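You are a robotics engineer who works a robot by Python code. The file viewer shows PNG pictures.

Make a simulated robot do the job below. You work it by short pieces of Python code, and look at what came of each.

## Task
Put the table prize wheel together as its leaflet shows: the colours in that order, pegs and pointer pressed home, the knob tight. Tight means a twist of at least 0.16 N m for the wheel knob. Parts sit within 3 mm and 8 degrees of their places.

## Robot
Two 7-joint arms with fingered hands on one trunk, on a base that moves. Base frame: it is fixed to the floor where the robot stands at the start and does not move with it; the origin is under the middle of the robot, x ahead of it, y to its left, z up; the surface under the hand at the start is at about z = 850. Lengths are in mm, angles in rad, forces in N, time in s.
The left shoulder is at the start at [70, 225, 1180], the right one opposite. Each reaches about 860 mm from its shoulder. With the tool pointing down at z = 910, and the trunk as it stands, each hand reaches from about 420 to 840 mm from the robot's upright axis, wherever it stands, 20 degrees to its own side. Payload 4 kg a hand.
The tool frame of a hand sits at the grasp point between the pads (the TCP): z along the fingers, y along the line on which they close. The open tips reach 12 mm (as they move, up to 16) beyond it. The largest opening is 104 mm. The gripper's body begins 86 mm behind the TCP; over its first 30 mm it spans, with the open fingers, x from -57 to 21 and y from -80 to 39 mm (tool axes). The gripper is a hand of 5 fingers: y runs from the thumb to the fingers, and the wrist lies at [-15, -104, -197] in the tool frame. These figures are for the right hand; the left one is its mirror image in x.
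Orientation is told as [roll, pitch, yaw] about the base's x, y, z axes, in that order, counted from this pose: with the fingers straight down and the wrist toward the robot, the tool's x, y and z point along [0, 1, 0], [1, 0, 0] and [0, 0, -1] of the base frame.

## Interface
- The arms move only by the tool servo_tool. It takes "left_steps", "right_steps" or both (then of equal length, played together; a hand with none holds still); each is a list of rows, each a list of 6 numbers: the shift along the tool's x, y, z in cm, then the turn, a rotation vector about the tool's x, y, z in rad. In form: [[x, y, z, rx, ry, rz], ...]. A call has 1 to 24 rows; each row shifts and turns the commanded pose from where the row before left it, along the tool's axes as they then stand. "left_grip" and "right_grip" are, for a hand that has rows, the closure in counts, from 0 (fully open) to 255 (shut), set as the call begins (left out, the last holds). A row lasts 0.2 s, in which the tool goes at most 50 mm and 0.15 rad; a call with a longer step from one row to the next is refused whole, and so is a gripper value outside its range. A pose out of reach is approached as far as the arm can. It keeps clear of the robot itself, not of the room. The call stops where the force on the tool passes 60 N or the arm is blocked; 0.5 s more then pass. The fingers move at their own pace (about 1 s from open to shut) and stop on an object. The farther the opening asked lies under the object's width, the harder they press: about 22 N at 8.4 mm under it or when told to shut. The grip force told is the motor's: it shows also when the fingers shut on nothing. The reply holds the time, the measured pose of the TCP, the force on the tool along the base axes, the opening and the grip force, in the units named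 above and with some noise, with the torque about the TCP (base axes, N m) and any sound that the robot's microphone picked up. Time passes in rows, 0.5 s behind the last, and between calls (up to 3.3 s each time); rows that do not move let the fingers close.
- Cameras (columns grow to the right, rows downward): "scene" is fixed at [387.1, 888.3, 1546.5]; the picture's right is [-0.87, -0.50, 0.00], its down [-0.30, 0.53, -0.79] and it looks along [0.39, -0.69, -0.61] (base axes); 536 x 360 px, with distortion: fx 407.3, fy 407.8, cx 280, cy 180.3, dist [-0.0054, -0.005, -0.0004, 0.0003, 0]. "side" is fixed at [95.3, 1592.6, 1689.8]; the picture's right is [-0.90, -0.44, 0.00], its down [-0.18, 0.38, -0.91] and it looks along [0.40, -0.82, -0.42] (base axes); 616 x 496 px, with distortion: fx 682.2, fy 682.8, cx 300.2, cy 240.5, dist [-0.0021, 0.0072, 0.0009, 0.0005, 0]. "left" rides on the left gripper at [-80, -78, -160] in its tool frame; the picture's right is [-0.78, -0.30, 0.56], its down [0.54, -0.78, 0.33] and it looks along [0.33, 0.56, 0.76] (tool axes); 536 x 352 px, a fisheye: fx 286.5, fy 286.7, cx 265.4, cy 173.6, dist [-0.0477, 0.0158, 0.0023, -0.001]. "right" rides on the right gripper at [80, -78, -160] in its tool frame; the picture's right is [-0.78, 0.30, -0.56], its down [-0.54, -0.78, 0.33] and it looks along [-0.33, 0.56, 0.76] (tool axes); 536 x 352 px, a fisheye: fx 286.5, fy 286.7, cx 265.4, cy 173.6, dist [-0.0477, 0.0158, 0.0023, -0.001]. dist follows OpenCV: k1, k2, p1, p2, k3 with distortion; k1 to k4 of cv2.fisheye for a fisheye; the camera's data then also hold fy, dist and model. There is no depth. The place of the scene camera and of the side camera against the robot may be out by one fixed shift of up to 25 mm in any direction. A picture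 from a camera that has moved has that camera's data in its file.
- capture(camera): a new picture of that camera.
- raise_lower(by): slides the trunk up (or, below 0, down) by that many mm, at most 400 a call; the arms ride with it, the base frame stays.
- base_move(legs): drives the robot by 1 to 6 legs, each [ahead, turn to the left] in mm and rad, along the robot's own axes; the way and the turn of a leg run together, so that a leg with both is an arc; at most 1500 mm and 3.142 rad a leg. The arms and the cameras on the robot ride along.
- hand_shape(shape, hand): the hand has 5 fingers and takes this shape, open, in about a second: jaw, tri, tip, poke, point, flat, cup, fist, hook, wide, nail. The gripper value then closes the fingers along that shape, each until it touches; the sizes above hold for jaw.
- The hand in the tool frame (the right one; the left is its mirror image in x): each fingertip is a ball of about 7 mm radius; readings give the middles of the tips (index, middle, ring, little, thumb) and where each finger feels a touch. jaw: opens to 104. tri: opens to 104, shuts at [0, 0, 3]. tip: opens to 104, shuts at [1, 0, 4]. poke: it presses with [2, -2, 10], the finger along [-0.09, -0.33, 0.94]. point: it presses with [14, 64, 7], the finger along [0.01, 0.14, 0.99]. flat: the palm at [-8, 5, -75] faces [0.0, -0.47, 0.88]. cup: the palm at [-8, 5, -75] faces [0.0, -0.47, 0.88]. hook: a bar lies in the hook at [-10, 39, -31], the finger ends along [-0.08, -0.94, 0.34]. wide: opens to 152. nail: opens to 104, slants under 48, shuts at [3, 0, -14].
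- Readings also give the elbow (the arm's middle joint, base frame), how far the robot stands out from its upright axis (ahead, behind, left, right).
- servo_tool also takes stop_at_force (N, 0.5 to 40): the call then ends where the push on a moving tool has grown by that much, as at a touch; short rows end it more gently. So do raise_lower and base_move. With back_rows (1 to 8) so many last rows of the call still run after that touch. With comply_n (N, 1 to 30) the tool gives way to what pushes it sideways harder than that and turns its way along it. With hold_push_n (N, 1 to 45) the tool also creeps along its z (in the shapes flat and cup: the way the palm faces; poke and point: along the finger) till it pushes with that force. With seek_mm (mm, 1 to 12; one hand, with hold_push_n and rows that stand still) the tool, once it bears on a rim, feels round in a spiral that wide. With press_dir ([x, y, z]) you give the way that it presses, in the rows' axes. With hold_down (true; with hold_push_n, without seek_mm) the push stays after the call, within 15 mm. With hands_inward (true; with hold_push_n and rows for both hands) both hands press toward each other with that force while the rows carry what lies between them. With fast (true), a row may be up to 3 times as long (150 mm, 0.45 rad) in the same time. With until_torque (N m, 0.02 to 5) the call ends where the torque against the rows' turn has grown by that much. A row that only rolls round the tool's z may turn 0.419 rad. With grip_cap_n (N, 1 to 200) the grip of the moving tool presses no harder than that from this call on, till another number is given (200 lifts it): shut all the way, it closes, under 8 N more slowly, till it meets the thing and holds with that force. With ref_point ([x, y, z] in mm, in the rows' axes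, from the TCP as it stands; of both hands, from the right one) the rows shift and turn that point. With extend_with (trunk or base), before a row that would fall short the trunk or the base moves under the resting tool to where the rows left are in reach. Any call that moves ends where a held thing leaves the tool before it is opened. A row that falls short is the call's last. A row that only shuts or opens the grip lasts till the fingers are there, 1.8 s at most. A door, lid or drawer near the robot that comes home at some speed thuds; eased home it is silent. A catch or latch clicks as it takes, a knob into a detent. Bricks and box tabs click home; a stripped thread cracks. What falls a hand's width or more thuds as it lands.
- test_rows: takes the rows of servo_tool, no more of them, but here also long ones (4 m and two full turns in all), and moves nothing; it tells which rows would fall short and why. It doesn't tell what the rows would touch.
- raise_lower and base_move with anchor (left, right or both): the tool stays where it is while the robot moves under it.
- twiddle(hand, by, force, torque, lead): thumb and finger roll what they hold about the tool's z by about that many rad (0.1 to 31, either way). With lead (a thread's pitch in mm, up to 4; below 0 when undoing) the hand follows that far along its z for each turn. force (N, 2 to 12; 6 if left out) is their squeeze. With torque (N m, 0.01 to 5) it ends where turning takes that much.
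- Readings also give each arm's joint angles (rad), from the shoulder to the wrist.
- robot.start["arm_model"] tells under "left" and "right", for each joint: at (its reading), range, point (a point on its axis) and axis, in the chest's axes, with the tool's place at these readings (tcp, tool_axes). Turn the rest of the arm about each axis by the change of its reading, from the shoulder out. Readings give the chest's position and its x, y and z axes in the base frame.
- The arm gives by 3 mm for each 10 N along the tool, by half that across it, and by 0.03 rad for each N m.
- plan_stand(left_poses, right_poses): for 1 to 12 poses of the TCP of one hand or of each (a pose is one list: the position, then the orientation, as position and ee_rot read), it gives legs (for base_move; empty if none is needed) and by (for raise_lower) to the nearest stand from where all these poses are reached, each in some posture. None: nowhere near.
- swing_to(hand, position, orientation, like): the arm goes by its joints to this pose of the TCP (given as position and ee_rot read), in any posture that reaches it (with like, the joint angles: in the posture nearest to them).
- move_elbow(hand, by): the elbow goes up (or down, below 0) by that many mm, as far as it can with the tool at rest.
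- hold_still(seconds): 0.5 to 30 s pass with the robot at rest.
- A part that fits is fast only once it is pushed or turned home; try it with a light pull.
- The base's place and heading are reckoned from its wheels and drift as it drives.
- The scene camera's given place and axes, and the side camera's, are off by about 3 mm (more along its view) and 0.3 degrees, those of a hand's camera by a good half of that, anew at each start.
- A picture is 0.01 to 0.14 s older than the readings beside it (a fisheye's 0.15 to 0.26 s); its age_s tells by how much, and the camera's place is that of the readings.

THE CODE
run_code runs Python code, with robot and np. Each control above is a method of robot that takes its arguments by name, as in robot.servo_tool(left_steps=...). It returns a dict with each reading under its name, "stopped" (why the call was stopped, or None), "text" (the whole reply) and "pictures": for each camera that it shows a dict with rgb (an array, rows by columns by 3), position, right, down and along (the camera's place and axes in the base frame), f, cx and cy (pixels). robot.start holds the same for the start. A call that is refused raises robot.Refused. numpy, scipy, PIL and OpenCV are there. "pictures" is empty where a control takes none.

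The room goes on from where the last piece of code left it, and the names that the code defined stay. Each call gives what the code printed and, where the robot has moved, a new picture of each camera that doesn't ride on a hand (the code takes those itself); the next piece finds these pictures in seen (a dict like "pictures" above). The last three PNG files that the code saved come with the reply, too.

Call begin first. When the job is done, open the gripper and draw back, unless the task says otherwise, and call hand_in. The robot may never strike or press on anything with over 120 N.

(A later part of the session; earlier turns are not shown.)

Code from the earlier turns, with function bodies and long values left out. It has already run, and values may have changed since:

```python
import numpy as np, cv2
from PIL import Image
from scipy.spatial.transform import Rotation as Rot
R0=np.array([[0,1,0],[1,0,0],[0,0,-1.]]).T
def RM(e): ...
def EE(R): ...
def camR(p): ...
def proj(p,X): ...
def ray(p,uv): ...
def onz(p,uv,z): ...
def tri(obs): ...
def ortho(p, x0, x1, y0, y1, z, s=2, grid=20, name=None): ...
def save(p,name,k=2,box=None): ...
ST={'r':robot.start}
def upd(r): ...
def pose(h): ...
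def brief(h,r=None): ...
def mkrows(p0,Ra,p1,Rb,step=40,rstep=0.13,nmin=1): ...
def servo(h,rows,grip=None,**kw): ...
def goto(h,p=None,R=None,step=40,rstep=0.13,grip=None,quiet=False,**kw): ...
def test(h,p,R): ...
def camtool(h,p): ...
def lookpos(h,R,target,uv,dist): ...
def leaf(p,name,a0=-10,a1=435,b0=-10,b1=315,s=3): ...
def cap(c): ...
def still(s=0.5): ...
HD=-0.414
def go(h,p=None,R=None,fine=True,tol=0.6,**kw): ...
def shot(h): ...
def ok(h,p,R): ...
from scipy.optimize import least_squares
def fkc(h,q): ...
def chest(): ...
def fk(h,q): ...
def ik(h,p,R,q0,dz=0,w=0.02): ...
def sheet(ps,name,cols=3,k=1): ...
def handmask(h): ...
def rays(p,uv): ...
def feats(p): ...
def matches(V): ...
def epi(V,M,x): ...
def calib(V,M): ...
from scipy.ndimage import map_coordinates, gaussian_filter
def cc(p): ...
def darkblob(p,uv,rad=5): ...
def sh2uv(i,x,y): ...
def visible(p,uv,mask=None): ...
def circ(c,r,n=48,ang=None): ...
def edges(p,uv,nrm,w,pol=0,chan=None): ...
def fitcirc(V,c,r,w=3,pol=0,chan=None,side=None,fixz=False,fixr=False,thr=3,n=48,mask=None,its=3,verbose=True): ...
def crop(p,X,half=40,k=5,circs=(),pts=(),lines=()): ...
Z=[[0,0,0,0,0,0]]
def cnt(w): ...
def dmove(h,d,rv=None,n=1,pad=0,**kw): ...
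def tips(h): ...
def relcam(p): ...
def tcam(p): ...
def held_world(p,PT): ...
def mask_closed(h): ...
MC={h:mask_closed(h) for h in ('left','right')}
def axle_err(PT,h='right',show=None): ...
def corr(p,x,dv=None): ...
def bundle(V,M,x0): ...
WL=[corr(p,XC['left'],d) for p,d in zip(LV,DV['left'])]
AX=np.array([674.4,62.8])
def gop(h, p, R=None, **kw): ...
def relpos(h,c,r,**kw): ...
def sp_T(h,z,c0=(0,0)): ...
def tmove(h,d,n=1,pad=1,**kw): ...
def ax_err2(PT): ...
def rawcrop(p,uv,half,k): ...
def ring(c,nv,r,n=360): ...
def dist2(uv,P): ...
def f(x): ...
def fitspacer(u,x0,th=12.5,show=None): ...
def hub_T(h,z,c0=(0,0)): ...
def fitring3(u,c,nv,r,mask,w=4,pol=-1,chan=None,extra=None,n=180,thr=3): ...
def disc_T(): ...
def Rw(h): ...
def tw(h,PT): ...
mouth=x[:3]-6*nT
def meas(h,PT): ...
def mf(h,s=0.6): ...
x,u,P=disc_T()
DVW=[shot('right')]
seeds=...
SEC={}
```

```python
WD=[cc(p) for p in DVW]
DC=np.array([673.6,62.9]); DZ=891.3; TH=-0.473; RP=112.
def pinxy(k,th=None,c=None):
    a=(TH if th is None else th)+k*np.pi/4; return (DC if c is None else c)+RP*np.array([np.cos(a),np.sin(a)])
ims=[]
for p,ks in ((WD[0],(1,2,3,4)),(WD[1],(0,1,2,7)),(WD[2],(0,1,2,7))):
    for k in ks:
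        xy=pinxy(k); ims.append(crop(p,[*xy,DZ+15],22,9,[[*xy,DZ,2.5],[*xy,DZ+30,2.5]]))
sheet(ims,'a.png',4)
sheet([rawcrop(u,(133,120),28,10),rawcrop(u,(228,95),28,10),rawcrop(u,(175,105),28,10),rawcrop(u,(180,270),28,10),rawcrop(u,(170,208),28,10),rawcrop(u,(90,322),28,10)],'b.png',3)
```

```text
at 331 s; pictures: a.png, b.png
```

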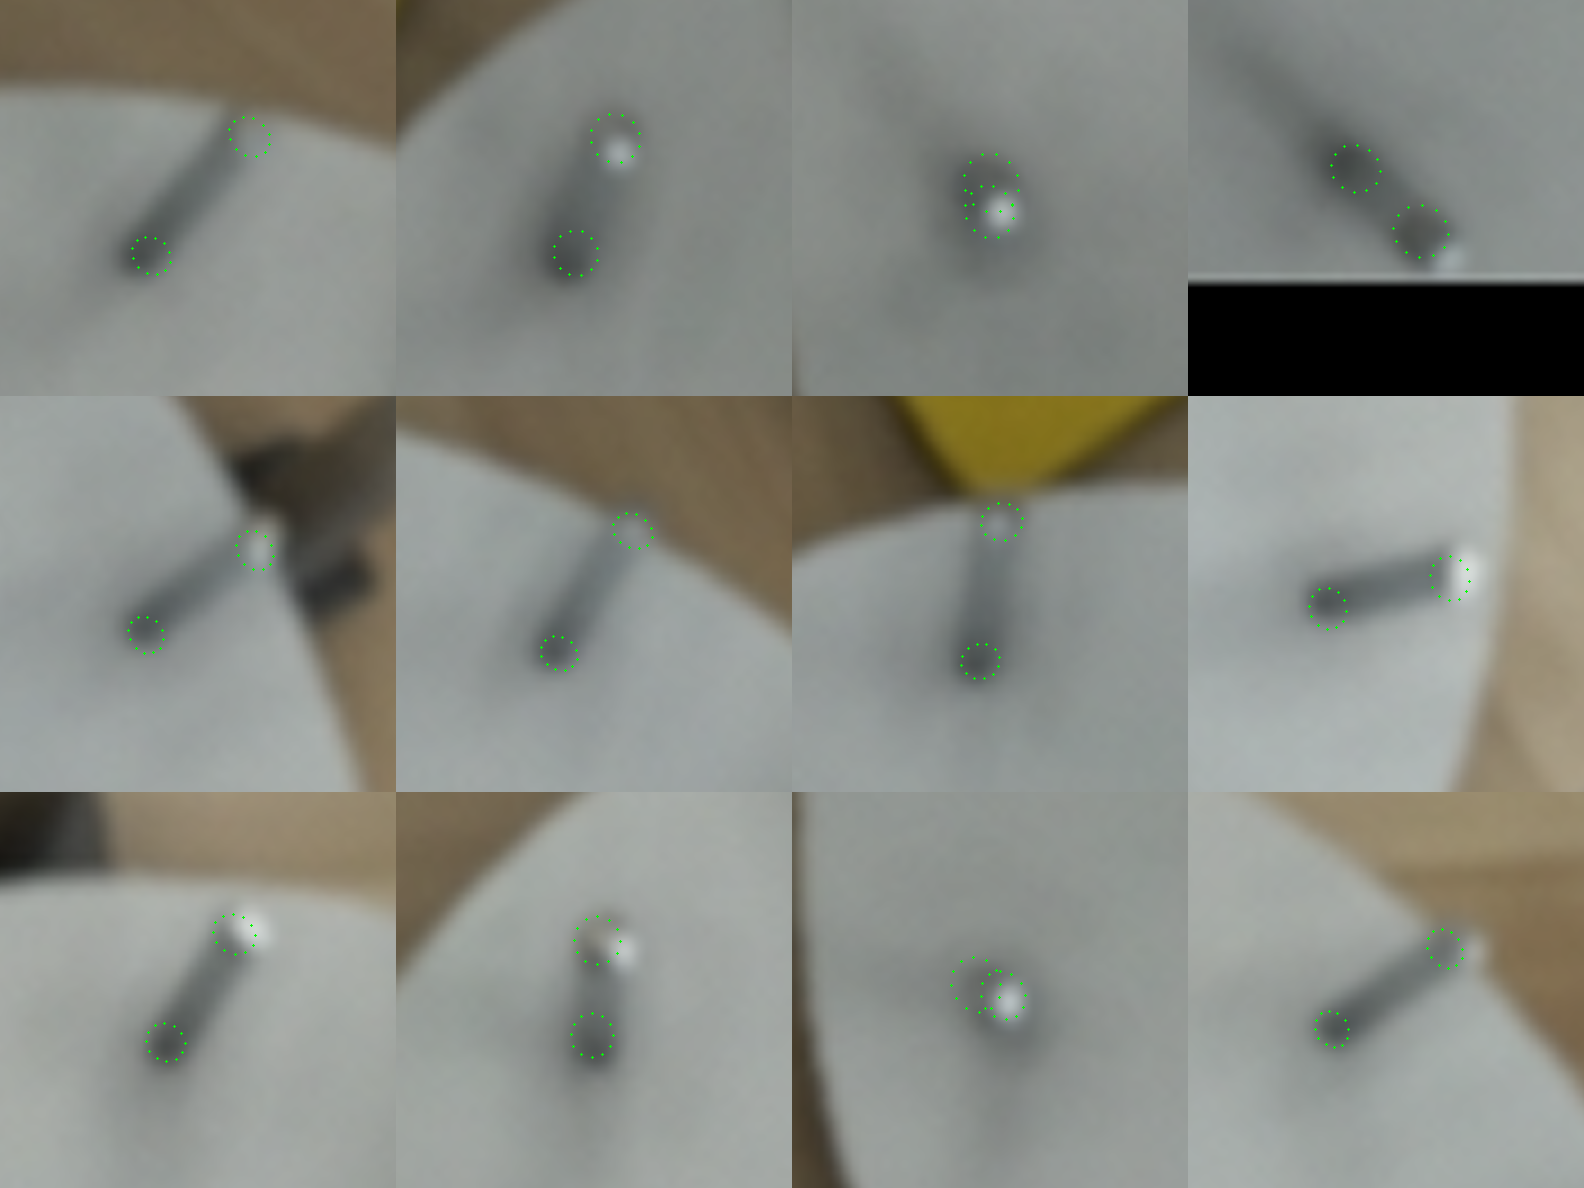

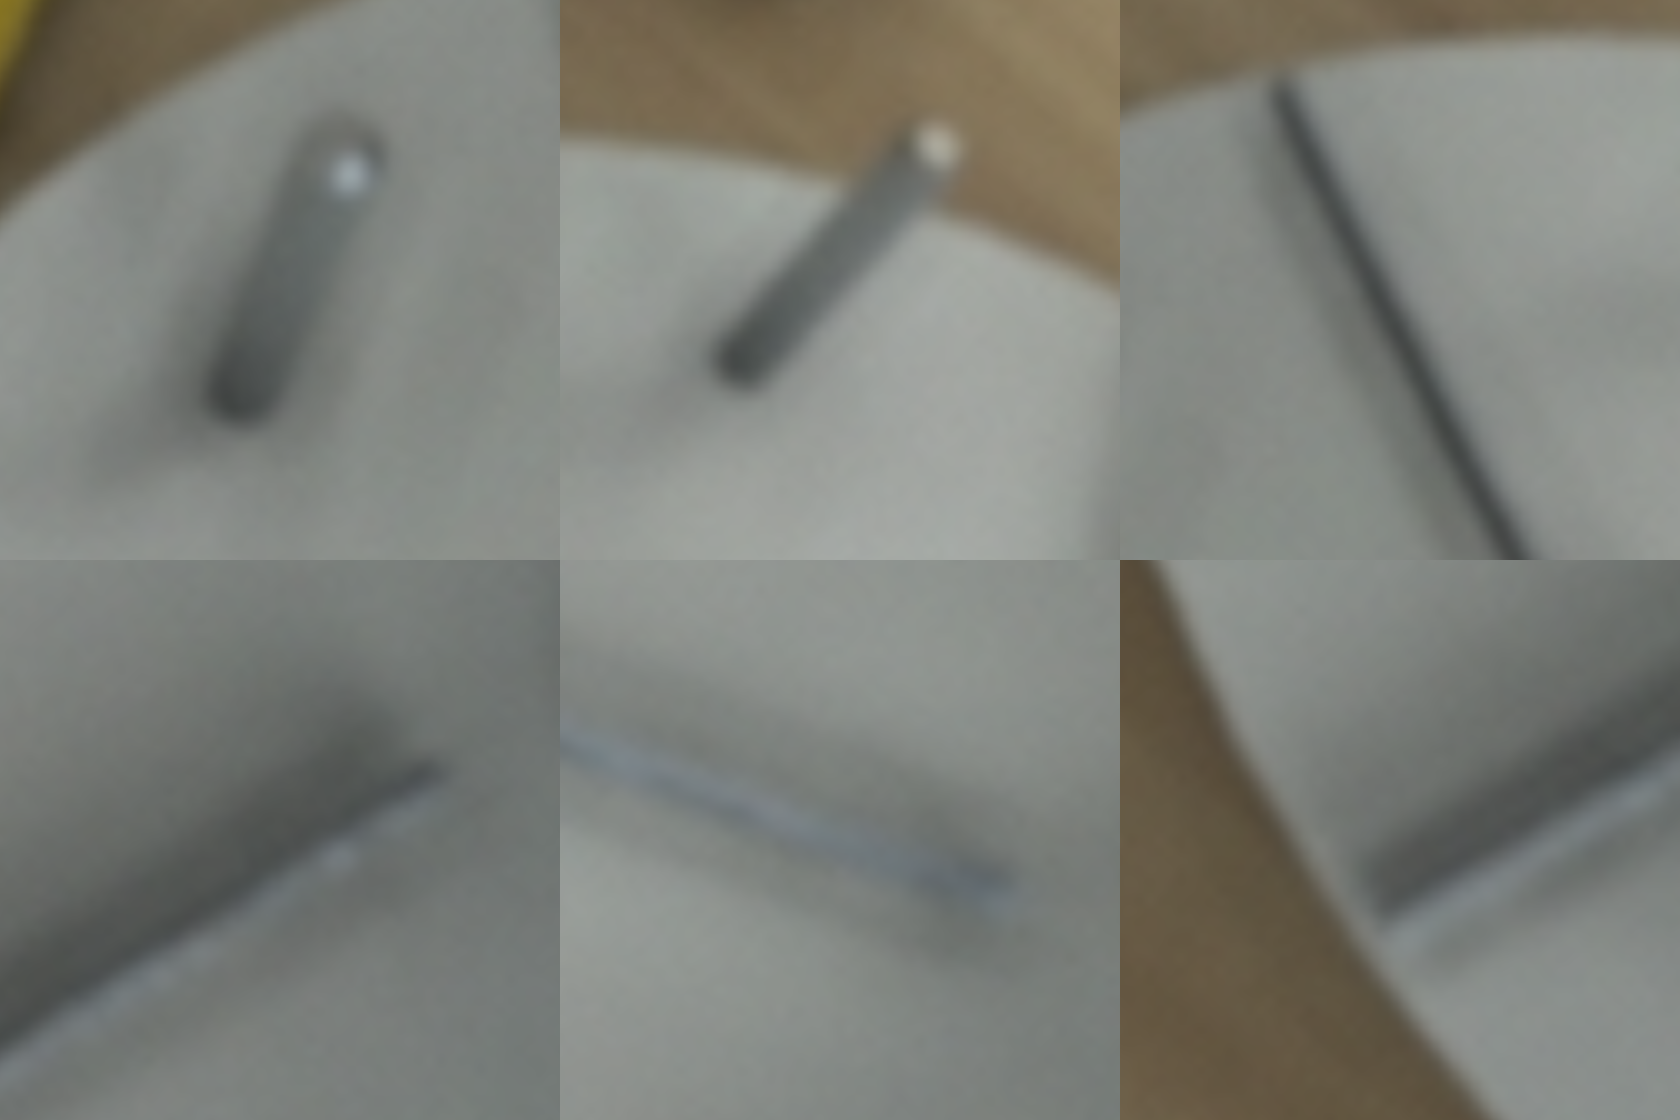

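```python
def Rz(a): return Rot.from_euler('z',a).as_matrix()
GEO=dict(ui=-82.6,gap=1.8,ro=133.)
def sec_outline(G=GEO):
    t=np.tan(np.pi/8); c=np.cos(np.pi/8); s=np.sin(np.pi/8); P=[];N=[];K=[]
    for sg in (1,-1):
        for ru in np.linspace(34,119,24): P.append((ru-112,sg*(ru*t-G['gap']/c))); N.append((-s,sg*c)); K.append(0 if sg>0 else 1)
    for a in np.linspace(-0.34,0.34,22): P.append((G['ro']*np.cos(a)-112,G['ro']*np.sin(a))); N.append((np.cos(a),np.sin(a))); K.append(2)
    for v in np.linspace(-7,7,5): P.append((G['ui'],v)); N.append((-1,0)); K.append(3)
    return np.array(P),np.array(N),np.array(K)
def secpose(x): return np.array(x[:3]), Rot.from_euler('xyz',[x[4],x[5],0]).as_matrix()@Rz(x[3])
def chroma_edges(p,uv,nn,w,col):
    img=p['rgb'].astype(float); s=np.arange(-w-2.5,w+2.51,0.25); P=uv[:,None,:]+s[None,:,None]*nn[:,None,:]
    v=np.stack([map_coordinates(img[...,k],[P[...,1],P[...,0]],order=1,mode='nearest') for k in range(3)],-1)
    col=col/np.linalg.norm(col); ins=v[:,:4].mean(1); out=v[:,-4:].mean(1)
    ci=ins/np.linalg.norm(ins,axis=1)[:,None]; co=out/np.linalg.norm(out,axis=1)[:,None]
    okk=(ci@col>0.992)&(co@col<0.985)
    d=ci-co*(ci*co).sum(1)[:,None]; d/=np.linalg.norm(d,axis=1)[:,None]+1e-9
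    f=np.einsum('nsk,nk->ns',v,d)
    from scipy.ndimage import gaussian_filter1d
    g=-gaussian_filter1d(f,2.5,axis=1,order=1)[:,8:-8]; s=s[8:-8]; k=np.clip(g.argmax(1),1,len(s)-2); i=np.arange(len(k))
    a,b,c=g[i,k-1],g[i,k],g[i,k+1]; off=np.clip(0.5*(a-c)/np.minimum(a-2*b+c,-1e-6),-1,1)*0.25
    return uv+(s[k]+off)[:,None]*nn,okk&(b>0.25)
def seccol(p,x,mask):
    o,R=secpose(x); P=np.array([(u_,v_,4) for u_ in (-30,-20,-10,0,8) for v_ in (-26,-20,20,26)]+[(15,-15,4),(15,15,4)])@R.T+o
    uv=proj(p,P); uv=uv[visible(p,uv,mask)]; u=np.round(uv).astype(int); return np.median(p['rgb'][u[:,1],u[:,0]].astype(float),0)
def fitsec(V,x0,sig,mask=None,hole=True,w0=5,cols=None,verbose=True,hw=3):
    x=np.array(x0,float); x0=x.copy(); P2,N2,K=sec_outline(); sig=np.array(sig,float)
    for it in range(4):
        D=[];H=[]; o,R=secpose(x)
        for j,p in enumerate(V):
            N=np.c_[N2,np.zeros(len(N2))]@R.T; W_=np.c_[P2,np.full(len(P2),4.)]@R.T+o
            face=((np.asarray(p['position'])-W_)*N).sum(1)>0; PL=np.c_[P2,np.where(face,0.8,4.)]; W_=PL@R.T+o
            uv=proj(p,W_); tg=proj(p,W_+np.cross(R[:,2],N)*0.5)-uv; nn=np.stack([tg[:,1],-tg[:,0]],1); nn/=np.linalg.norm(nn,axis=1)[:,None]+1e-9
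            nn*=np.sign(((proj(p,W_+N*.5)-uv)*nn).sum(1))[:,None]; m=visible(p,uv,mask)
            if m.sum()<8: continue
            col=seccol(p,x,mask) if cols is None else cols
            if np.isnan(col).any(): continue
            e,g=chroma_edges(p,uv[m],nn[m],w0 if it<2 else 2,col)
            if g.sum()>5: D.append((p,PL[m][g],e[g],nn[m][g],K[m][g]))
            if hole and it>0:
                uh=proj(p,o+R[:,2]*17.7)
                if visible(p,uh[None],mask)[0]:
                    sc_=286/np.linalg.norm(o-p['position']); H.append((p,darkblob(p,darkblob(p,uh,4.6*sc_),4.2*sc_)))
        def f(y):
            o,R=secpose(y)
            return np.r_[np.concatenate([((proj(p,PL@R.T+o)-e)*nn).sum(1) for p,PL,e,nn,k in D]+[(proj(p,o+R[:,2]*17.7)-uh)*hw for p,uh in H])/0.4,(y-x0)/sig]
        s=least_squares(f,x,loss='soft_l1',x_scale=[1,1,1,.01,.01,.01]); x=s.x
    Ks=np.concatenate([d[4] for d in D]); res=s.fun[:len(Ks)]*0.4
    if verbose: print(x.round(3),'n',[int((Ks==k).sum()) for k in range(4)],'bias',[round(float(np.median(res[Ks==k])),2) if (Ks==k).any() else None for k in range(4)],'med',np.median(abs(res)).round(2),'hole',(s.fun[len(Ks):-6]*0.4/hw).round(1)[:4])
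    return x
def secpts(x):
    o,R=secpose(x); P2,_,_=sec_outline(); return list(np.c_[P2,np.full(len(P2),4.)][::2]@R.T+o)+[o+R[:,2]*18]
SEC['blue']=np.array([948,462.,868]); SEC['yellow']=np.array([789.5,235.,868]); SEC['pink']=np.array([881,305.,868])
SX={}
for n in SEC:
    a0=-0.405+(0 if n in ('orange','blue','pink','green') else np.pi)
    SX[n]=fitsec([WL[i] for i in seeds[n]],[SEC[n][0],SEC[n][1],850,a0,0,0],[5,5,.1,.1,.0005,.0005],verbose=True); print(n)
```

```text
[ 7.46648e+02  3.61179e+02  8.49996e+02 -4.02000e-01  0.00000e+00
 -0.00000e+00] n [120, 120, 124, 25] bias [-0.08, -0.01, -0.07, -0.95] med 0.13 hole [0.  0.3 0.  0.3]
orange
[ 9.46799e+02  4.62642e+02  8.50468e+02 -4.01000e-01  0.00000e+00
 -0.00000e+00] n [72, 72, 66, 15] bias [-0.11, -0.25, -0.18, -0.85] med 0.2 hole [0.1 0.2 0.  0.4]
blue
[788.096 236.148 850.053   2.741   0.     -0.   ] n [62, 48, 54, 10] bias [-0.03, -0.05, -0.22, -0.89] med 0.18 hole [ 0.2  0.1 -0.1  0.2]
yellow
[856.695 407.777 850.031   2.739  -0.     -0.   ] n [96, 96, 88, 20] bias [0.06, 0.03, -0.01, -0.7] med 0.11 hole [0.1 0.2 0.  0.2]
red
[723.348 464.195 850.121   2.741   0.     -0.   ] n [119, 89, 89, 15] bias [-0.05, -0.17, -0.14, -1.08] med 0.15 hole [-0.3 -0.1  0.3 -0.1]
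purple
[ 6.46521e+02  2.90854e+02  8.50025e+02  2.74000e+00  1.00000e-03
 -0.00000e+00] n [114, 120, 90, 25] bias [0.23, 0.27, 0.09, -0.88] med 0.22 hole [-0.1 -0.   0.1 -0. ]
teal
Traceback (most recent call last):
  File "code59", line 58, in <module>
    SX[n]=fitsec([WL[i] for i in seeds[n]],[SEC[n][0],SEC[n][1],850,a0,0,0],[5,5,.1,.1,.0005,.0005],verbose=True); print(n)
          ~~~~~~^^^^^^^^^^^^^^^^^^^^^^^^^^^^^^^^^^^^^^^^^^^^^^^^^^^^^^^^^^^^^^^^^^^^^^^^^^^^^^^^^^^^^^^^^^^^^^^^^
  File "code59", line 48, in fitsec
    s=least_squares(f,x,loss='soft_l1',x_scale=[1,1,1,.01,.01,.01]); x=s.x
  File "code59", line 47, in f
    return np.r_[np.concatenate([((proj(p,PL@R.T+o)-e)*nn).sum(1) for p,PL,e,nn,k in D]+[(proj(p,o+R[:,2]*17.7)-uh)*hw for p,uh in H])/0.4,(y-x0)/sig]
                 ~~~~~~~~~~~~~~^^^^^^^^^^^^^^^^^^^^^^^^^^^^^^^^^^^^^^^^^^^^^^^^^^^^^^^^^^^^^^^^^^^^^^^^^^^^^^^^^^^^^^^^^^^^^^^^^^^^^^^
ValueError: need at least one array to concatenate
at 331 s; pictures: none, as the robot has not moved
```

```python
GEO['ui']=-83.5
def chroma_edges(p,uv,nn,w,col):
    img=p['rgb'].astype(float); s=np.arange(-w-2.5,w+2.51,0.25); P=uv[:,None,:]+s[None,:,None]*nn[:,None,:]
    v=np.stack([map_coordinates(img[...,k],[P[...,1],P[...,0]],order=1,mode='nearest') for k in range(3)],-1)
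    col=col/np.linalg.norm(col); ins=v[:,:4].mean(1); out=v[:,-4:].mean(1)
    ci=ins/np.linalg.norm(ins,axis=1)[:,None]; co=out/np.linalg.norm(out,axis=1)[:,None]
    ai=np.arccos(np.clip(ci@col,-1,1)); ao=np.arccos(np.clip(co@col,-1,1)); okk=(ai<0.13)&(ai<0.5*ao)&(ao>0.09)
    d=ci-co*(ci*co).sum(1)[:,None]; d/=np.linalg.norm(d,axis=1)[:,None]+1e-9
    f=np.einsum('nsk,nk->ns',v,d)
    from scipy.ndimage import gaussian_filter1d
    g=-gaussian_filter1d(f,2.5,axis=1,order=1)[:,8:-8]; s=s[8:-8]; k=np.clip(g.argmax(1),1,len(s)-2); i=np.arange(len(k))
    a,b,c=g[i,k-1],g[i,k],g[i,k+1]; off=np.clip(0.5*(a-c)/np.minimum(a-2*b+c,-1e-6),-1,1)*0.25
    return uv+(s[k]+off)[:,None]*nn,okk&(b>0.25)
for n in ('pink','green'):
    SX[n]=fitsec([WL[i] for i in seeds[n]],[SEC[n][0],SEC[n][1],850,-0.402,0,0],[5,5,.1,.1,.0005,.0005])
def pinline(p,xy,z0,z1,mask,w=5):
    # offset (px) of a dark upright pin across its picture axis
    A=proj(p,[*xy,z0]); B=proj(p,[*xy,z1]); L=np.linalg.norm(B-A)
    if L<2.5 or not visible(p,np.array([A,B]),mask).all(): return None
    t=(B-A)/L; n=np.array([t[1],-t[0]]); sc_=286/np.linalg.norm(np.r_[xy,z0]-p['position']); r=2.5*sc_
    s=np.arange(-w-r-2,w+r+2.01,.2); P=A+np.linspace(0,1,12)[:,None,None]*(B-A)+s[None,:,None]*n
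    g=map_coordinates(p['rgb'].astype(float).mean(2),[P[...,1],P[...,0]],order=3).mean(0)
    from scipy.ndimage import gaussian_filter1d
    d=gaussian_filter1d(g,2.5,order=1)*5; c=np.arange(-w,w+.01,.05)
    l=-np.interp(c-r,s,d); rr=np.interp(c+r,s,d); sc2=np.minimum(l,rr)+0.5*(l+rr); k=sc2.argmax()
    if min(l[k],rr[k])<1.5 or k in (0,len(c)-1): return None
    return (A+B)/2+c[k]*n,n,(z0+z1)/2
def fitdisc(V,x0,mask=None,pins=range(8),zr=(3,16),sig=(5,5,0.2),verbose=True,w=5,rim=True,rimskip=()):
    x=np.array(x0,float); x0=x.copy()
    for it in range(3):
        D=[];PL=[]
        for p in V:
            if rim:
                P,a=circ([*x[:2],DZ],135.1,160); uv=proj(p,P); tg=np.roll(uv,-1,0)-np.roll(uv,1,0); nn=np.stack([tg[:,1],-tg[:,0]],1); nn/=np.linalg.norm(nn,axis=1)[:,None]+1e-9
                nn*=np.sign(((proj(p,circ([*x[:2],DZ],136,160)[0])-uv)*nn).sum(1))[:,None]
                m=visible(p,uv,mask)&(((P[:,:2]-p['position'][:2])*np.c_[np.cos(a),np.sin(a)]).sum(1)>0)
                kk=np.round((a-x[2])/(np.pi/4)).astype(int)%8; m&=~np.isin(kk,list(rimskip))
                if m.sum()>3:
                    e,st=edges(p,uv[m],nn[m],4 if it==0 else 2,-1,[-1,0,1.3]); g=st>3; D.append((p,a[m][g],e[g],nn[m][g]))
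            for k in pins:
                o=pinline(p,pinxy(k,x[2],x[:2]),DZ+zr[0],DZ+zr[1],mask,w if it==0 else 2)
                if o: PL.append((p,k)+o)
        def f(y):
            r1=[((proj(p,circ([*y[:2],DZ],135.1,ang=a)[0])-e)*nn).sum(1) for p,a,e,nn in D]
            r2=[[3*(proj(p,[*pinxy(k,y[2],y[:2]),z])-e)@n] for p,k,e,n,z in PL]
            return np.r_[np.concatenate(r1+r2+[[]])/0.4,(y-x0)/np.array(sig)]
        s=least_squares(f,x,loss='soft_l1',x_scale=[1,1,.01]); x=s.x
    nr=sum(len(d[1]) for d in D)
    if verbose: print('disc',x.round(4),'rim',nr,np.median(abs(s.fun[:nr]*0.4)).round(2) if nr else None,'pins',[(q[1],round(float(r*0.4/3),1)) for q,r in zip(PL,s.fun[nr:])])
    return x
for p in WD: fitdisc([p],[673.6,62.9,-0.473],MC['right'])
DX=fitdisc(WD,[673.6,62.9,-0.473],MC['right'])
SLOT=dict(green=0,orange=1,blue=2,yellow=3,red=4,purple=5,teal=6,pink=7)
def wrap(a): return (a+np.pi)%(2*np.pi)-np.pi
q0=np.array(ST['r']['left_joint angles'])
for n,k in SLOT.items():
    rot=wrap(DX[2]+k*np.pi/4-SX[n][3]); okl=[]
    for y in np.arange(-1.2,1.3,0.3):
        qa_,e1=ik('left',[*SX[n][:2],867],[0,0,HD+y],q0); qb_,e2=ik('left',[*pinxy(k,DX[2]),940],[0,0,HD+y+rot],q0)
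        if max(e1,e2)<0.005: okl.append(round(float(y),1))
    print(n,round(rot,2),okl)
```

```text
[ 8.79754e+02  3.04518e+02  8.50615e+02 -3.97000e-01  0.00000e+00
 -0.00000e+00] n [85, 84, 65, 20] bias [0.04, -0.03, -0.02, -0.26] med 0.19 hole [ 0.2 -0.1  0.2 -0.1]
[ 8.13721e+02  5.19030e+02  8.50045e+02 -4.04000e-01  0.00000e+00
  0.00000e+00] n [48, 84, 74, 9] bias [-0.1, -0.1, -0.04, -0.27] med 0.13 hole [ 0.3  0.   0.  -0. ]
disc [ 6.732085e+02  6.336420e+01 -4.640000e-01] rim 86 0.12 pins [(1, 0.0), (2, -0.0), (4, -0.0)]
disc [ 6.738004e+02  6.295990e+01 -4.676000e-01] rim 114 0.1 pins [(0, -0.4), (1, -0.3), (2, 0.1), (3, 0.3), (6, 0.1)]
disc [ 6.727989e+02  6.248790e+01 -4.684000e-01] rim 86 0.12 pins [(0, 0.1), (1, -0.2), (7, -0.0)]
disc [ 6.733551e+02  6.310000e+01 -4.710000e-01] rim 283 0.28 pins [(1, -0.7), (2, -0.6), (4, 0.2), (0, -0.7), (1, -0.4), (2, 0.1), (3, 0.5), (6, -0.6), (0, 0.6), (1, 0.4), (7, 0.2)]
green -0.07 [-1.2, -0.9, -0.6, -0.3, 0.0, 0.3, 0.6, 0.9, 1.2]
orange 0.72 [-1.2, -0.9, -0.6, -0.3, 0.0, 0.3, 0.6, 0.9, 1.2]
blue 1.5 [-0.9, -0.6, -0.3, 0.0, 0.3, 0.6]
yellow -0.86 [-1.2, -0.9, -0.6, -0.3, 0.0, 0.3, 0.6, 0.9, 1.2]
red -0.07 [-1.2, -0.9, -0.6, -0.3, 0.0, 0.3, 0.6, 0.9, 1.2]
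purple 0.72 [-1.2, -0.9, -0.6, -0.3, 0.0, 0.3, 0.6, 0.9]
teal 1.5 [-1.2, -0.9, -0.6, -0.3, 0.0]
pink -0.86 [-1.2, -0.9, -0.6, -0.3, 0.0, 0.3, 0.6, 0.9, 1.2]
at 331 s; pictures: none, as the robot has not moved
```

```python
def mask_grip(h):
    m=np.full((352,536),255,np.uint8)
    poly=np.array([(236,205),(250,178),(275,140),(330,115),(380,140),(460,212),(536,215),(536,352),(380,352),(372,300),(345,268),(305,290),(275,290),(236,268),(232,238),(262,232),(290,205)])
    if h=='left': poly[:,0]=531-poly[:,0]; poly[poly[:,0]<0,0]=0
    cv2.fillPoly(m,[poly.astype(np.int32)],0)
    return cv2.erode(m,np.ones((5,5),np.uint8))
MG={h:mask_grip(h) for h in ('left','right')}
def overlay(p,pts,name=None,k=2,mask=None):
    im=np.ascontiguousarray(cv2.resize(p['rgb'],None,fx=k,fy=k,interpolation=cv2.INTER_CUBIC))
    for a in proj(p,np.array(pts)):
        if a[0]>-100: cv2.circle(im,(int(round((a[0]+.5)*k-.5)),int(round((a[1]+.5)*k-.5))),1,(0,255,0),-1)
    if mask is not None:
        cs,_=cv2.findContours(cv2.resize(255-mask,None,fx=k,fy=k),cv2.RETR_LIST,cv2.CHAIN_APPROX_SIMPLE); cv2.drawContours(im,cs,-1,(255,0,255),1)
    if name: Image.fromarray(im).save(name)
    return im
def approach_sec(n,yaw,h='left'):
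    e=[0,0,yaw]; bo=Rz(yaw)@[1.2,0,0]; p=np.r_[SX[n][:2],0]-bo
    z0=pose(h)[0][2]
    if z0<985: dmove(h,[0,0,990-z0],n=3)
    gop(h,p+[0,0,990],e,grip=cnt(38),rstep=0.14); gop(h,p+[0,0,893],e,step=30)
    q=shot(h); x=fitsec([cc(q)],[*SX[n][:2],850,SX[n][3],0,0],[5,5,.1,.1,.0005,.0005],MC[h] if 0 else MG[h]); SX[n]=x
    t=held_world(q,[1.2,0,0]); d=x[:2]-t[:2]; print('d',d.round(1),t.round(1))
    rv=Rot.from_matrix(RM(e)@pose(h)[1].T).as_rotvec()
    dmove(h,[d[0],d[1],878-t[2]],rv=rv,n=3,pad=1); still()
    q=shot(h); x=fitsec([cc(q)],x,[5,5,.1,.1,.0005,.0005],MG[h]); t=held_world(q,[1.2,0,0]); d=x[:2]-t[:2]; print('d',d.round(1),t.round(1))
    r=dmove(h,[d[0]*.8,d[1]*.8,867.0-t[2]],n=6,stop_at_force=3); print(r['stopped']); still(); brief(h); tips(h)
    return x
def grip_sec(n,x,h='left',F=14):
    servo(h,Z*3,cnt(8),grip_cap_n=6); servo(h,Z*2,255,grip_cap_n=F); still(); brief(h); tips(h)
    p,R=pose(h); xT=[1.2,0,850-p[2],wrap(x[3]-EE(R)[2]),0,0]
    dmove(h,[0,0,20],n=4,pad=1); r=still(); print(r[h+'_mean force'])
    q=shot(h); xT=fitsec([tcam(q)],xT,[2,2,.7,.05,.05,.05],MG[h]); return xT,q
n='orange'; x=approach_sec(n,HD-0.6)
xT,q=grip_sec(n,x); overlay(tcam(q),secpts(xT),'a.png',2.5,MG['left']);
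```

```text
[ 7.47523e+02  3.61355e+02  8.50718e+02 -4.03000e-01 -0.00000e+00
  0.00000e+00] n [17, 24, 9, 5] bias [-0.05, -0.02, -0.18, -0.43] med 0.14 hole [0.4 0.4]
d [ 0.7 -0.1] [746.8 361.5 894.4]
[ 7.46559e+02  3.60975e+02  8.50639e+02 -4.01000e-01  0.00000e+00
  0.00000e+00] n [15, 24, 7, 5] bias [0.11, 0.13, 0.33, -0.1] med 0.26 hole [-0.   0.3]
d [-1.1  0.1] [747.7 360.9 876.8]
stopped in row 6 (left hand): the force on the tool changed by as much as was asked; the commanded pose now lies on the row's line, as far along as the tool got
left t 338.8 p [745.0, 362.7, 868.6] e [0.005, -0.004, -1.012] F [0.8, -0.7, 0.2] T [0.0, 0.0, -0.01] w 37.4 g 0.1 stop None
tips [[-9.0, 25.5, 4.0], [9.7, 26.5, 4.0]] [0.2, -25.7, 2.4] touch [None, None, None, None, [-4.4, -30.6, 11.6]]
left t 341.6 p [745.0, 362.6, 868.5] e [0.004, -0.004, -1.013] F [0.6, 0.8, 0.7] T [-0.02, -0.01, -0.02] w 11.3 g 9.5 stop None
tips [[-8.7, 10.5, 4.4], [9.4, 13.1, 4.0]] [0.0, -11.1, 2.5] touch [[-5.7, 7.8, 4.0], [6.3, 9.1, 3.4], None, None, [-1.0, -5.5, 2.0]]
[-0.4, 0.09, 0.2]
[ 1.8040e+00  1.0340e+00 -1.7477e+01  7.2700e-01  3.1000e-02  8.0000e-03] n [18, 24, 3, 5] bias [0.11, 0.07, 0.13, -0.65] med 0.17 hole [0.4 0. ]
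at 343 s; pictures: scene, side, a.png
```

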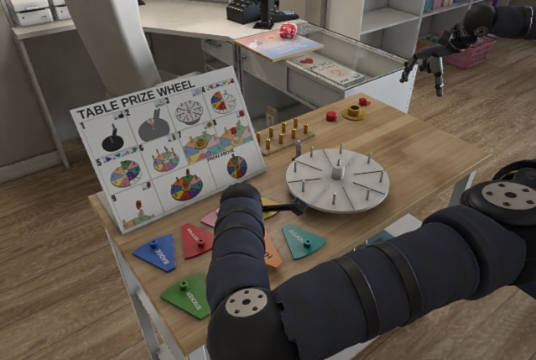

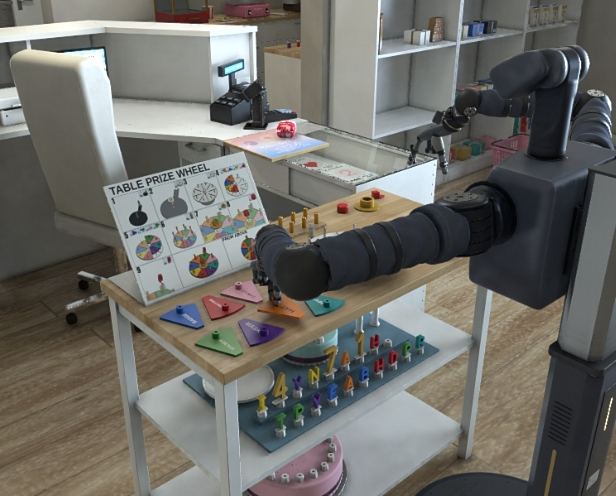

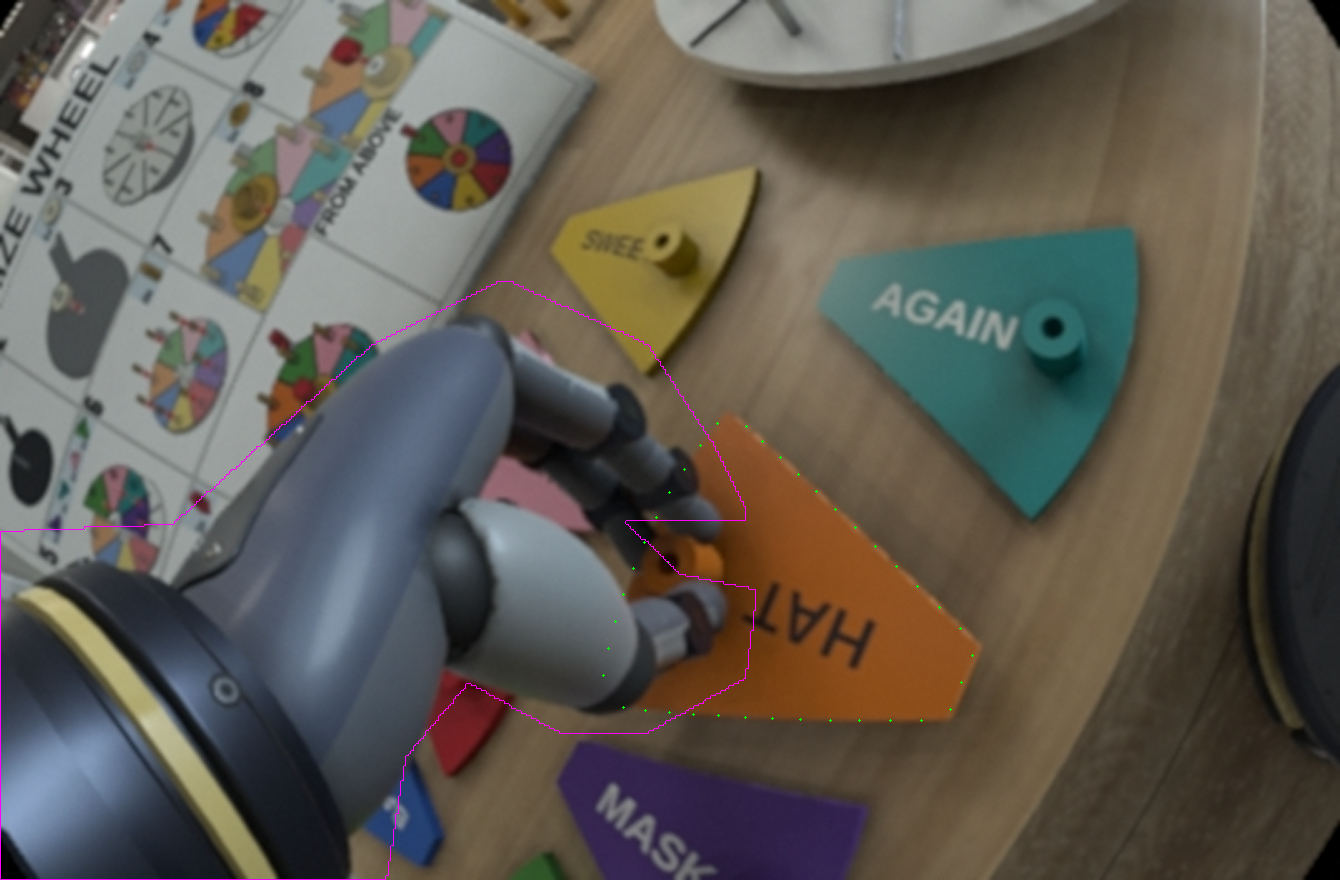

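```python
def fitsec(V,x0,sig,mask=None,hole=True,w0=5,cols=None,verbose=True,hw=3,geo=False):
    x=np.r_[x0,GEO['tp'],0,GEO['hz']].astype(float); x0=x.copy(); P2,N2,K=sec_outline(); sig=np.r_[sig,[3,2,3] if geo else [1e-3]*3]
    def PLs(P2,N2,face,y): return np.c_[P2+N2*y[7],np.where(face,0.8,y[6])]
    for it in range(4):
        D=[];H=[]; o,R=secpose(x)
        for j,p in enumerate(V):
            N=np.c_[N2,np.zeros(len(N2))]@R.T; W_=np.c_[P2,np.full(len(P2),4.)]@R.T+o
            face=((np.asarray(p['position'])-W_)*N).sum(1)>0; W_=PLs(P2,N2,face,x)@R.T+o
            uv=proj(p,W_); tg=proj(p,W_+np.cross(R[:,2],N)*0.5)-uv; nn=np.stack([tg[:,1],-tg[:,0]],1); nn/=np.linalg.norm(nn,axis=1)[:,None]+1e-9
            nn*=np.sign(((proj(p,W_+N*.5)-uv)*nn).sum(1))[:,None]; m=visible(p,uv,mask)
            if m.sum()<8: continue
            col=seccol(p,x,mask) if cols is None else cols
            if np.isnan(col).any(): continue
            e,g=chroma_edges(p,uv[m],nn[m],w0 if it<2 else 2,col)
            if g.sum()>5: D.append((p,(P2[m][g],N2[m][g],face[m][g]),e[g],nn[m][g],K[m][g]))
            if hole and it>0:
                uh=proj(p,o+R[:,2]*x[8])
                if hole=='force' or visible(p,uh[None],mask)[0]:
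                    sc_=286/np.linalg.norm(o-p['position']); H.append((p,darkblob(p,darkblob(p,uh,4.6*sc_),4.2*sc_)))
        def f(y):
            o,R=secpose(y)
            return np.r_[np.concatenate([((proj(p,PLs(*PL,y)@R.T+o)-e)*nn).sum(1) for p,PL,e,nn,k in D]+[(proj(p,o+R[:,2]*y[8])-uh)*hw for p,uh in H])/0.4,(y-x0)/sig]
        s=least_squares(f,x,loss='soft_l1',x_scale=np.minimum(sig,[1,1,1,.01,.01,.01,1,1,1])); x=s.x
    Ks=np.concatenate([d[4] for d in D]); res=s.fun[:len(Ks)]*0.4
    if verbose: print('sec',x[:3].round(2),x[3:6].round(4),x[6:].round(2) if geo else '','n',[int((Ks==k).sum()) for k in range(4)],'bias',[round(float(np.median(res[Ks==k])),2) if (Ks==k).any() else None for k in range(4)],'med',np.median(abs(res)).round(2),'hole',(s.fun[len(Ks):-9]*0.4/hw).round(1)[:4])
    return x[:6]
np.set_printoptions(suppress=True,linewidth=160)
GEO.update(tp=5.,hz=17.7)
for m in ('orange','red','purple','teal','green'):
    fitsec([WL[i] for i in seeds[m]],[*SX[m][:2],850,SX[m][3],0,0],[5,5,.001,.1,.0005,.0005],geo=True)
u=tcam(q)
sheet([crop(u,[0,0,0],45,8),crop(cc(q),[*SX['teal'][:2],860],45,8,[[*SX['teal'][:2],868,9],[*SX['teal'][:2],856,9]])],'a.png',2)
```

```text
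sec [746.71 361.14 850.  ] [-0.4025  0.     -0.0002] [ 3.55  0.15 18.22] n [120, 120, 124, 25] bias [-0.01, 0.06, 0.0, -0.12] med 0.12 hole [-0.1  0.   0.1  0. ]
sec [856.6 407.8 850. ] [ 2.739  -0.     -0.0002] [ 4.22 -0.04 18.24] n [96, 96, 88, 20] bias [0.05, 0.01, 0.04, -0.16] med 0.12 hole [-0.1  0.1  0.   0. ]
sec [723.38 464.23 850.  ] [ 2.7409  0.0001 -0.0001] [ 4.04  0.18 16.46] n [119, 88, 89, 15] bias [0.07, 0.01, 0.0, -0.19] med 0.11 hole [-0.1  0.   0.1 -0.1]
sec [646.48 290.9  850.  ] [ 2.7397  0.0002 -0.0004] [ 4.16 -0.23 17.8 ] n [114, 120, 90, 25] bias [0.05, 0.1, -0.06, -0.34] med 0.15 hole [-0.  -0.   0.1  0. ]
sec [813.68 519.02 850.  ] [-0.4046  0.0001  0.    ] [ 4.09  0.11 18.37] n [48, 84, 74, 9] bias [0.0, 0.03, 0.02, -0.15] med 0.12 hole [ 0.1 -0.  -0.1 -0. ]
at 343 s; pictures: a.png
```

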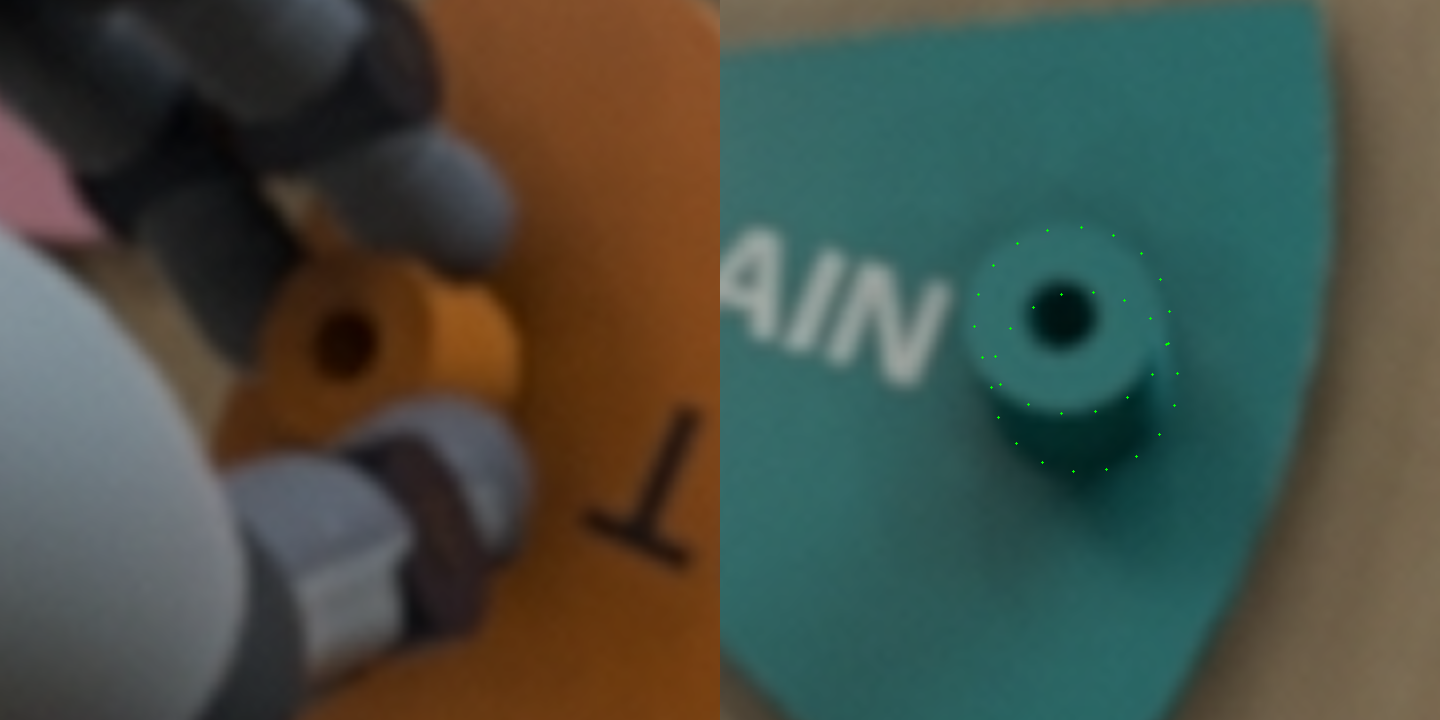

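```python
GEO.update(tp=4.2,hz=18.)
DX=np.array([673.5,63.0,-0.467]); PLACED=[]
def camRw(q): return camR(cc(q))@camR(tcam(q)).T
def sec_err(n,xT,h='left',show=None,verbose=True):
    global DX
    k=SLOT[n]; q=shot(h); u=tcam(q); w=cc(q)
    xT=fitsec([u],xT,[2,2,.7,.05,.03,.03],MG[h],hole='force',verbose=verbose)
    # mask out the held sector
    m=MG[h].copy(); o,R=secpose(xT); P2,_,_=sec_outline(); hull=cv2.convexHull(np.round(proj(u,np.c_[P2,np.zeros(len(P2))]@R.T+o)).astype(np.int32))
    mm=np.zeros_like(m); cv2.fillConvexPoly(mm,hull,255); m[cv2.dilate(mm,np.ones((13,13),np.uint8))>0]=0
    dx=fitdisc2(w,DX,m,verbose=verbose)
    Rs=camRw(q)@R; ow=held_world(q,o); tgt=pinxy(k,dx[2],dx[:2])
    rv=Rot.from_matrix(Rz(dx[2]+k*np.pi/4)@Rs.T).as_rotvec(); d=tgt-ow[:2]
    if verbose: print('  held',ow.round(1),'d',d.round(2),'rv',rv.round(4))
    if show:
        pts=[held_world(q,a) for a in secpts(xT)]+list(circ([*dx[:2],DZ],135.1,90)[0])+[[*pinxy(j,dx[2],dx[:2]),DZ+z] for j in range(8) for z in (0,11,22,33)]
        overlay(w,pts,show,2.5,m)
    DX[2]=dx[2]
    return xT,d,rv,ow,dx
def fitdisc2(w,DX,m,verbose=True):
    return fitdisc([w],DX,m,pins=[j for j in range(8) if j not in PLACED],sig=(2,2,0.1),verbose=verbose)
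def move_about(h,d,rv,ow,n=2,**kw):
    p,R=pose(h); dp=np.asarray(d,float)+(Rot.from_rotvec(rv).as_matrix()@(p-ow)-(p-ow))
    return dmove(h,dp,rv=rv,n=n,**kw)
def carry_sec(n,xT,h='left',zb=942):
    k=SLOT[n]; o,R=secpose(xT); Rw_=Rz(DX[2]+k*np.pi/4)@R.T; p=np.r_[pinxy(k,DX[2],DX[:2]),zb]-Rw_@o
    p0,_=pose(h); dmove(h,[0,0,985-p0[2]],n=4)
    g,t=ok(h,[p[0],p[1],985],Rw_@R0)
    if not g: print(t); return False
    gop(h,[p[0],p[1],985],Rw_@R0,step=35,rstep=0.12); gop(h,p,Rw_@R0,step=15); brief(h); return True
carry_sec(n,xT)
xT,d,rv,ow,dx=sec_err(n,xT,show='a.png')
```

```text
left t 348.5 p [779.5, 97.6, 958.2] e [-0.031, -0.005, -0.413] F [-0.3, -0.3, -0.4] T [-0.01, 0.0, 0.01] w 11.1 g 10.2 stop None
sec [  1.15   0.52 -17.79] [0.7015 0.0219 0.0087]  n [18, 24, 3, 5] bias [0.15, 0.08, 0.21, -0.51] med 0.2 hole [ 0.6 -0. ]
disc [672.5852  62.9848  -0.4687] rim 51 0.15 pins [(0, -0.1), (2, 1.0), (7, -0.1)]
  held [780.2  96.4 939.9] d [-1.18  1.42] rv [ 0.0075 -0.0073  0.0282]
at 348 s; pictures: scene, side, a.png
```

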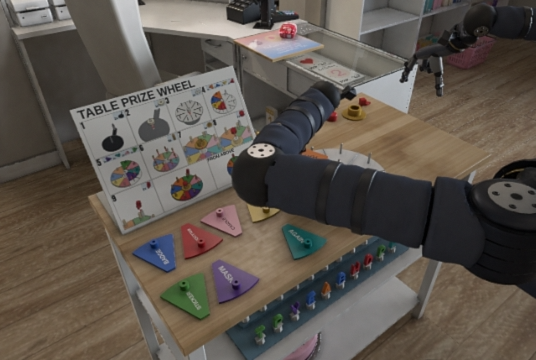

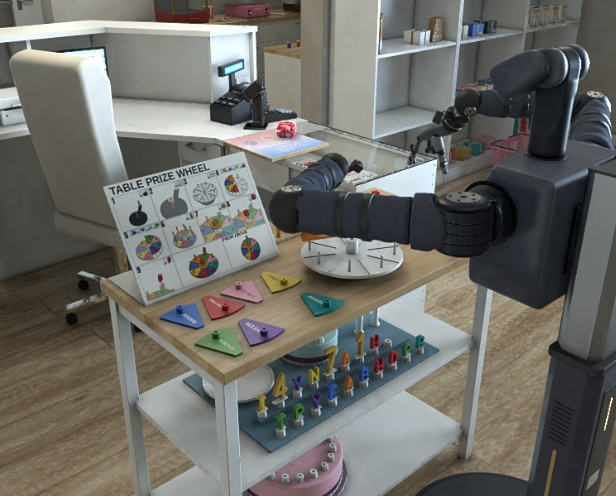

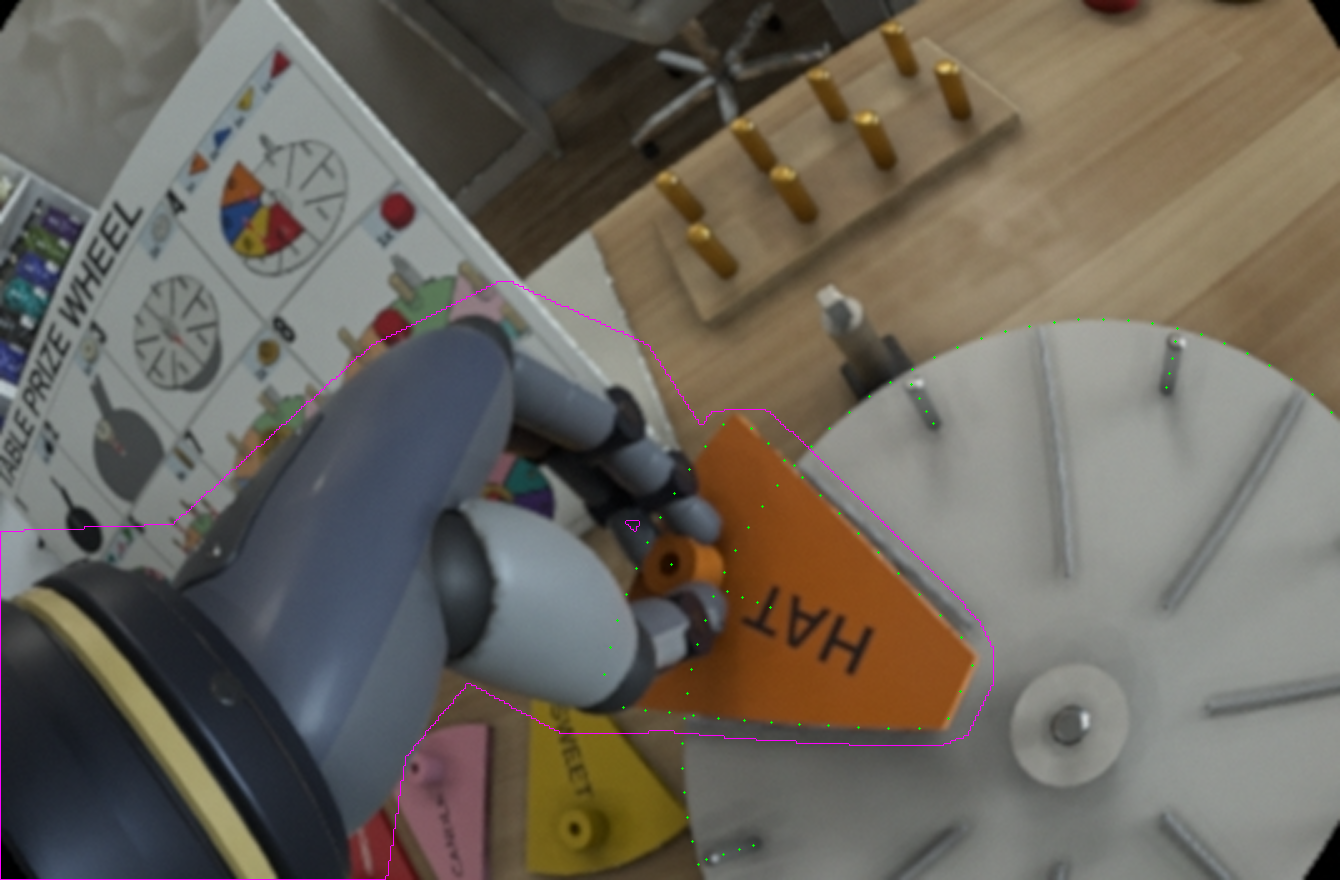

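```python
def align_sec(n,xT,h='left',z=930,tol=0.6,nmax=5):
    for i in range(nmax):
        xT,d,rv,ow,dx=sec_err(n,xT,h,verbose=False); print('  held',ow.round(1),'d',d.round(2),'rv',rv.round(4),'th',round(dx[2],4))
        if np.hypot(*d)<tol and abs(ow[2]-z)<3 and np.abs(rv).max()<0.012: break
        g=1 if np.hypot(*d)>1.5 else 0.7
        move_about(h,[d[0]*g,d[1]*g,(z-ow[2]) if abs(ow[2]-z)>1.5 else 0],rv,ow,pad=1); still()
    return xT,d,rv,ow
xT,d,rv,ow=align_sec(n,xT)
r=dmove('left',[d[0]*.5,d[1]*.5,912-ow[2]],n=12,stop_at_force=2.5); print(r['stopped']); print(mf('left'))
xT,d,rv,ow,dx=sec_err(n,xT,show='a.png')
```

```text
held [780.2  96.5 940. ] d [-1.27  1.44] rv [0.0036 0.0008 0.0286] th -0.4686
  held [779.5  98.9 930.3] d [ 0.25 -0.12] rv [ 0.0123 -0.0093 -0.0031] th -0.4673
  held [779.8  97.7 930.5] d [-0.24 -0.48] rv [-0.0029 -0.0032 -0.0032] th -0.4679
None
[-0.55 -0.36 -0.13]
sec [  1.27   0.76 -18.2 ] [0.7753 0.0425 0.0251]  n [19, 24, 3, 5] bias [0.08, 0.08, 0.27, -0.64] med 0.17 hole [0.1 0. ]
disc [673.752   62.9792  -0.4634] rim 47 0.14 pins [(0, -0.0), (2, 0.5), (7, -0.2)]
  held [780.5  98.4 913.3] d [-0.52  0.01] rv [-0.0317 -0.0058 -0.073 ]
at 354 s; pictures: scene, side, a.png
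```

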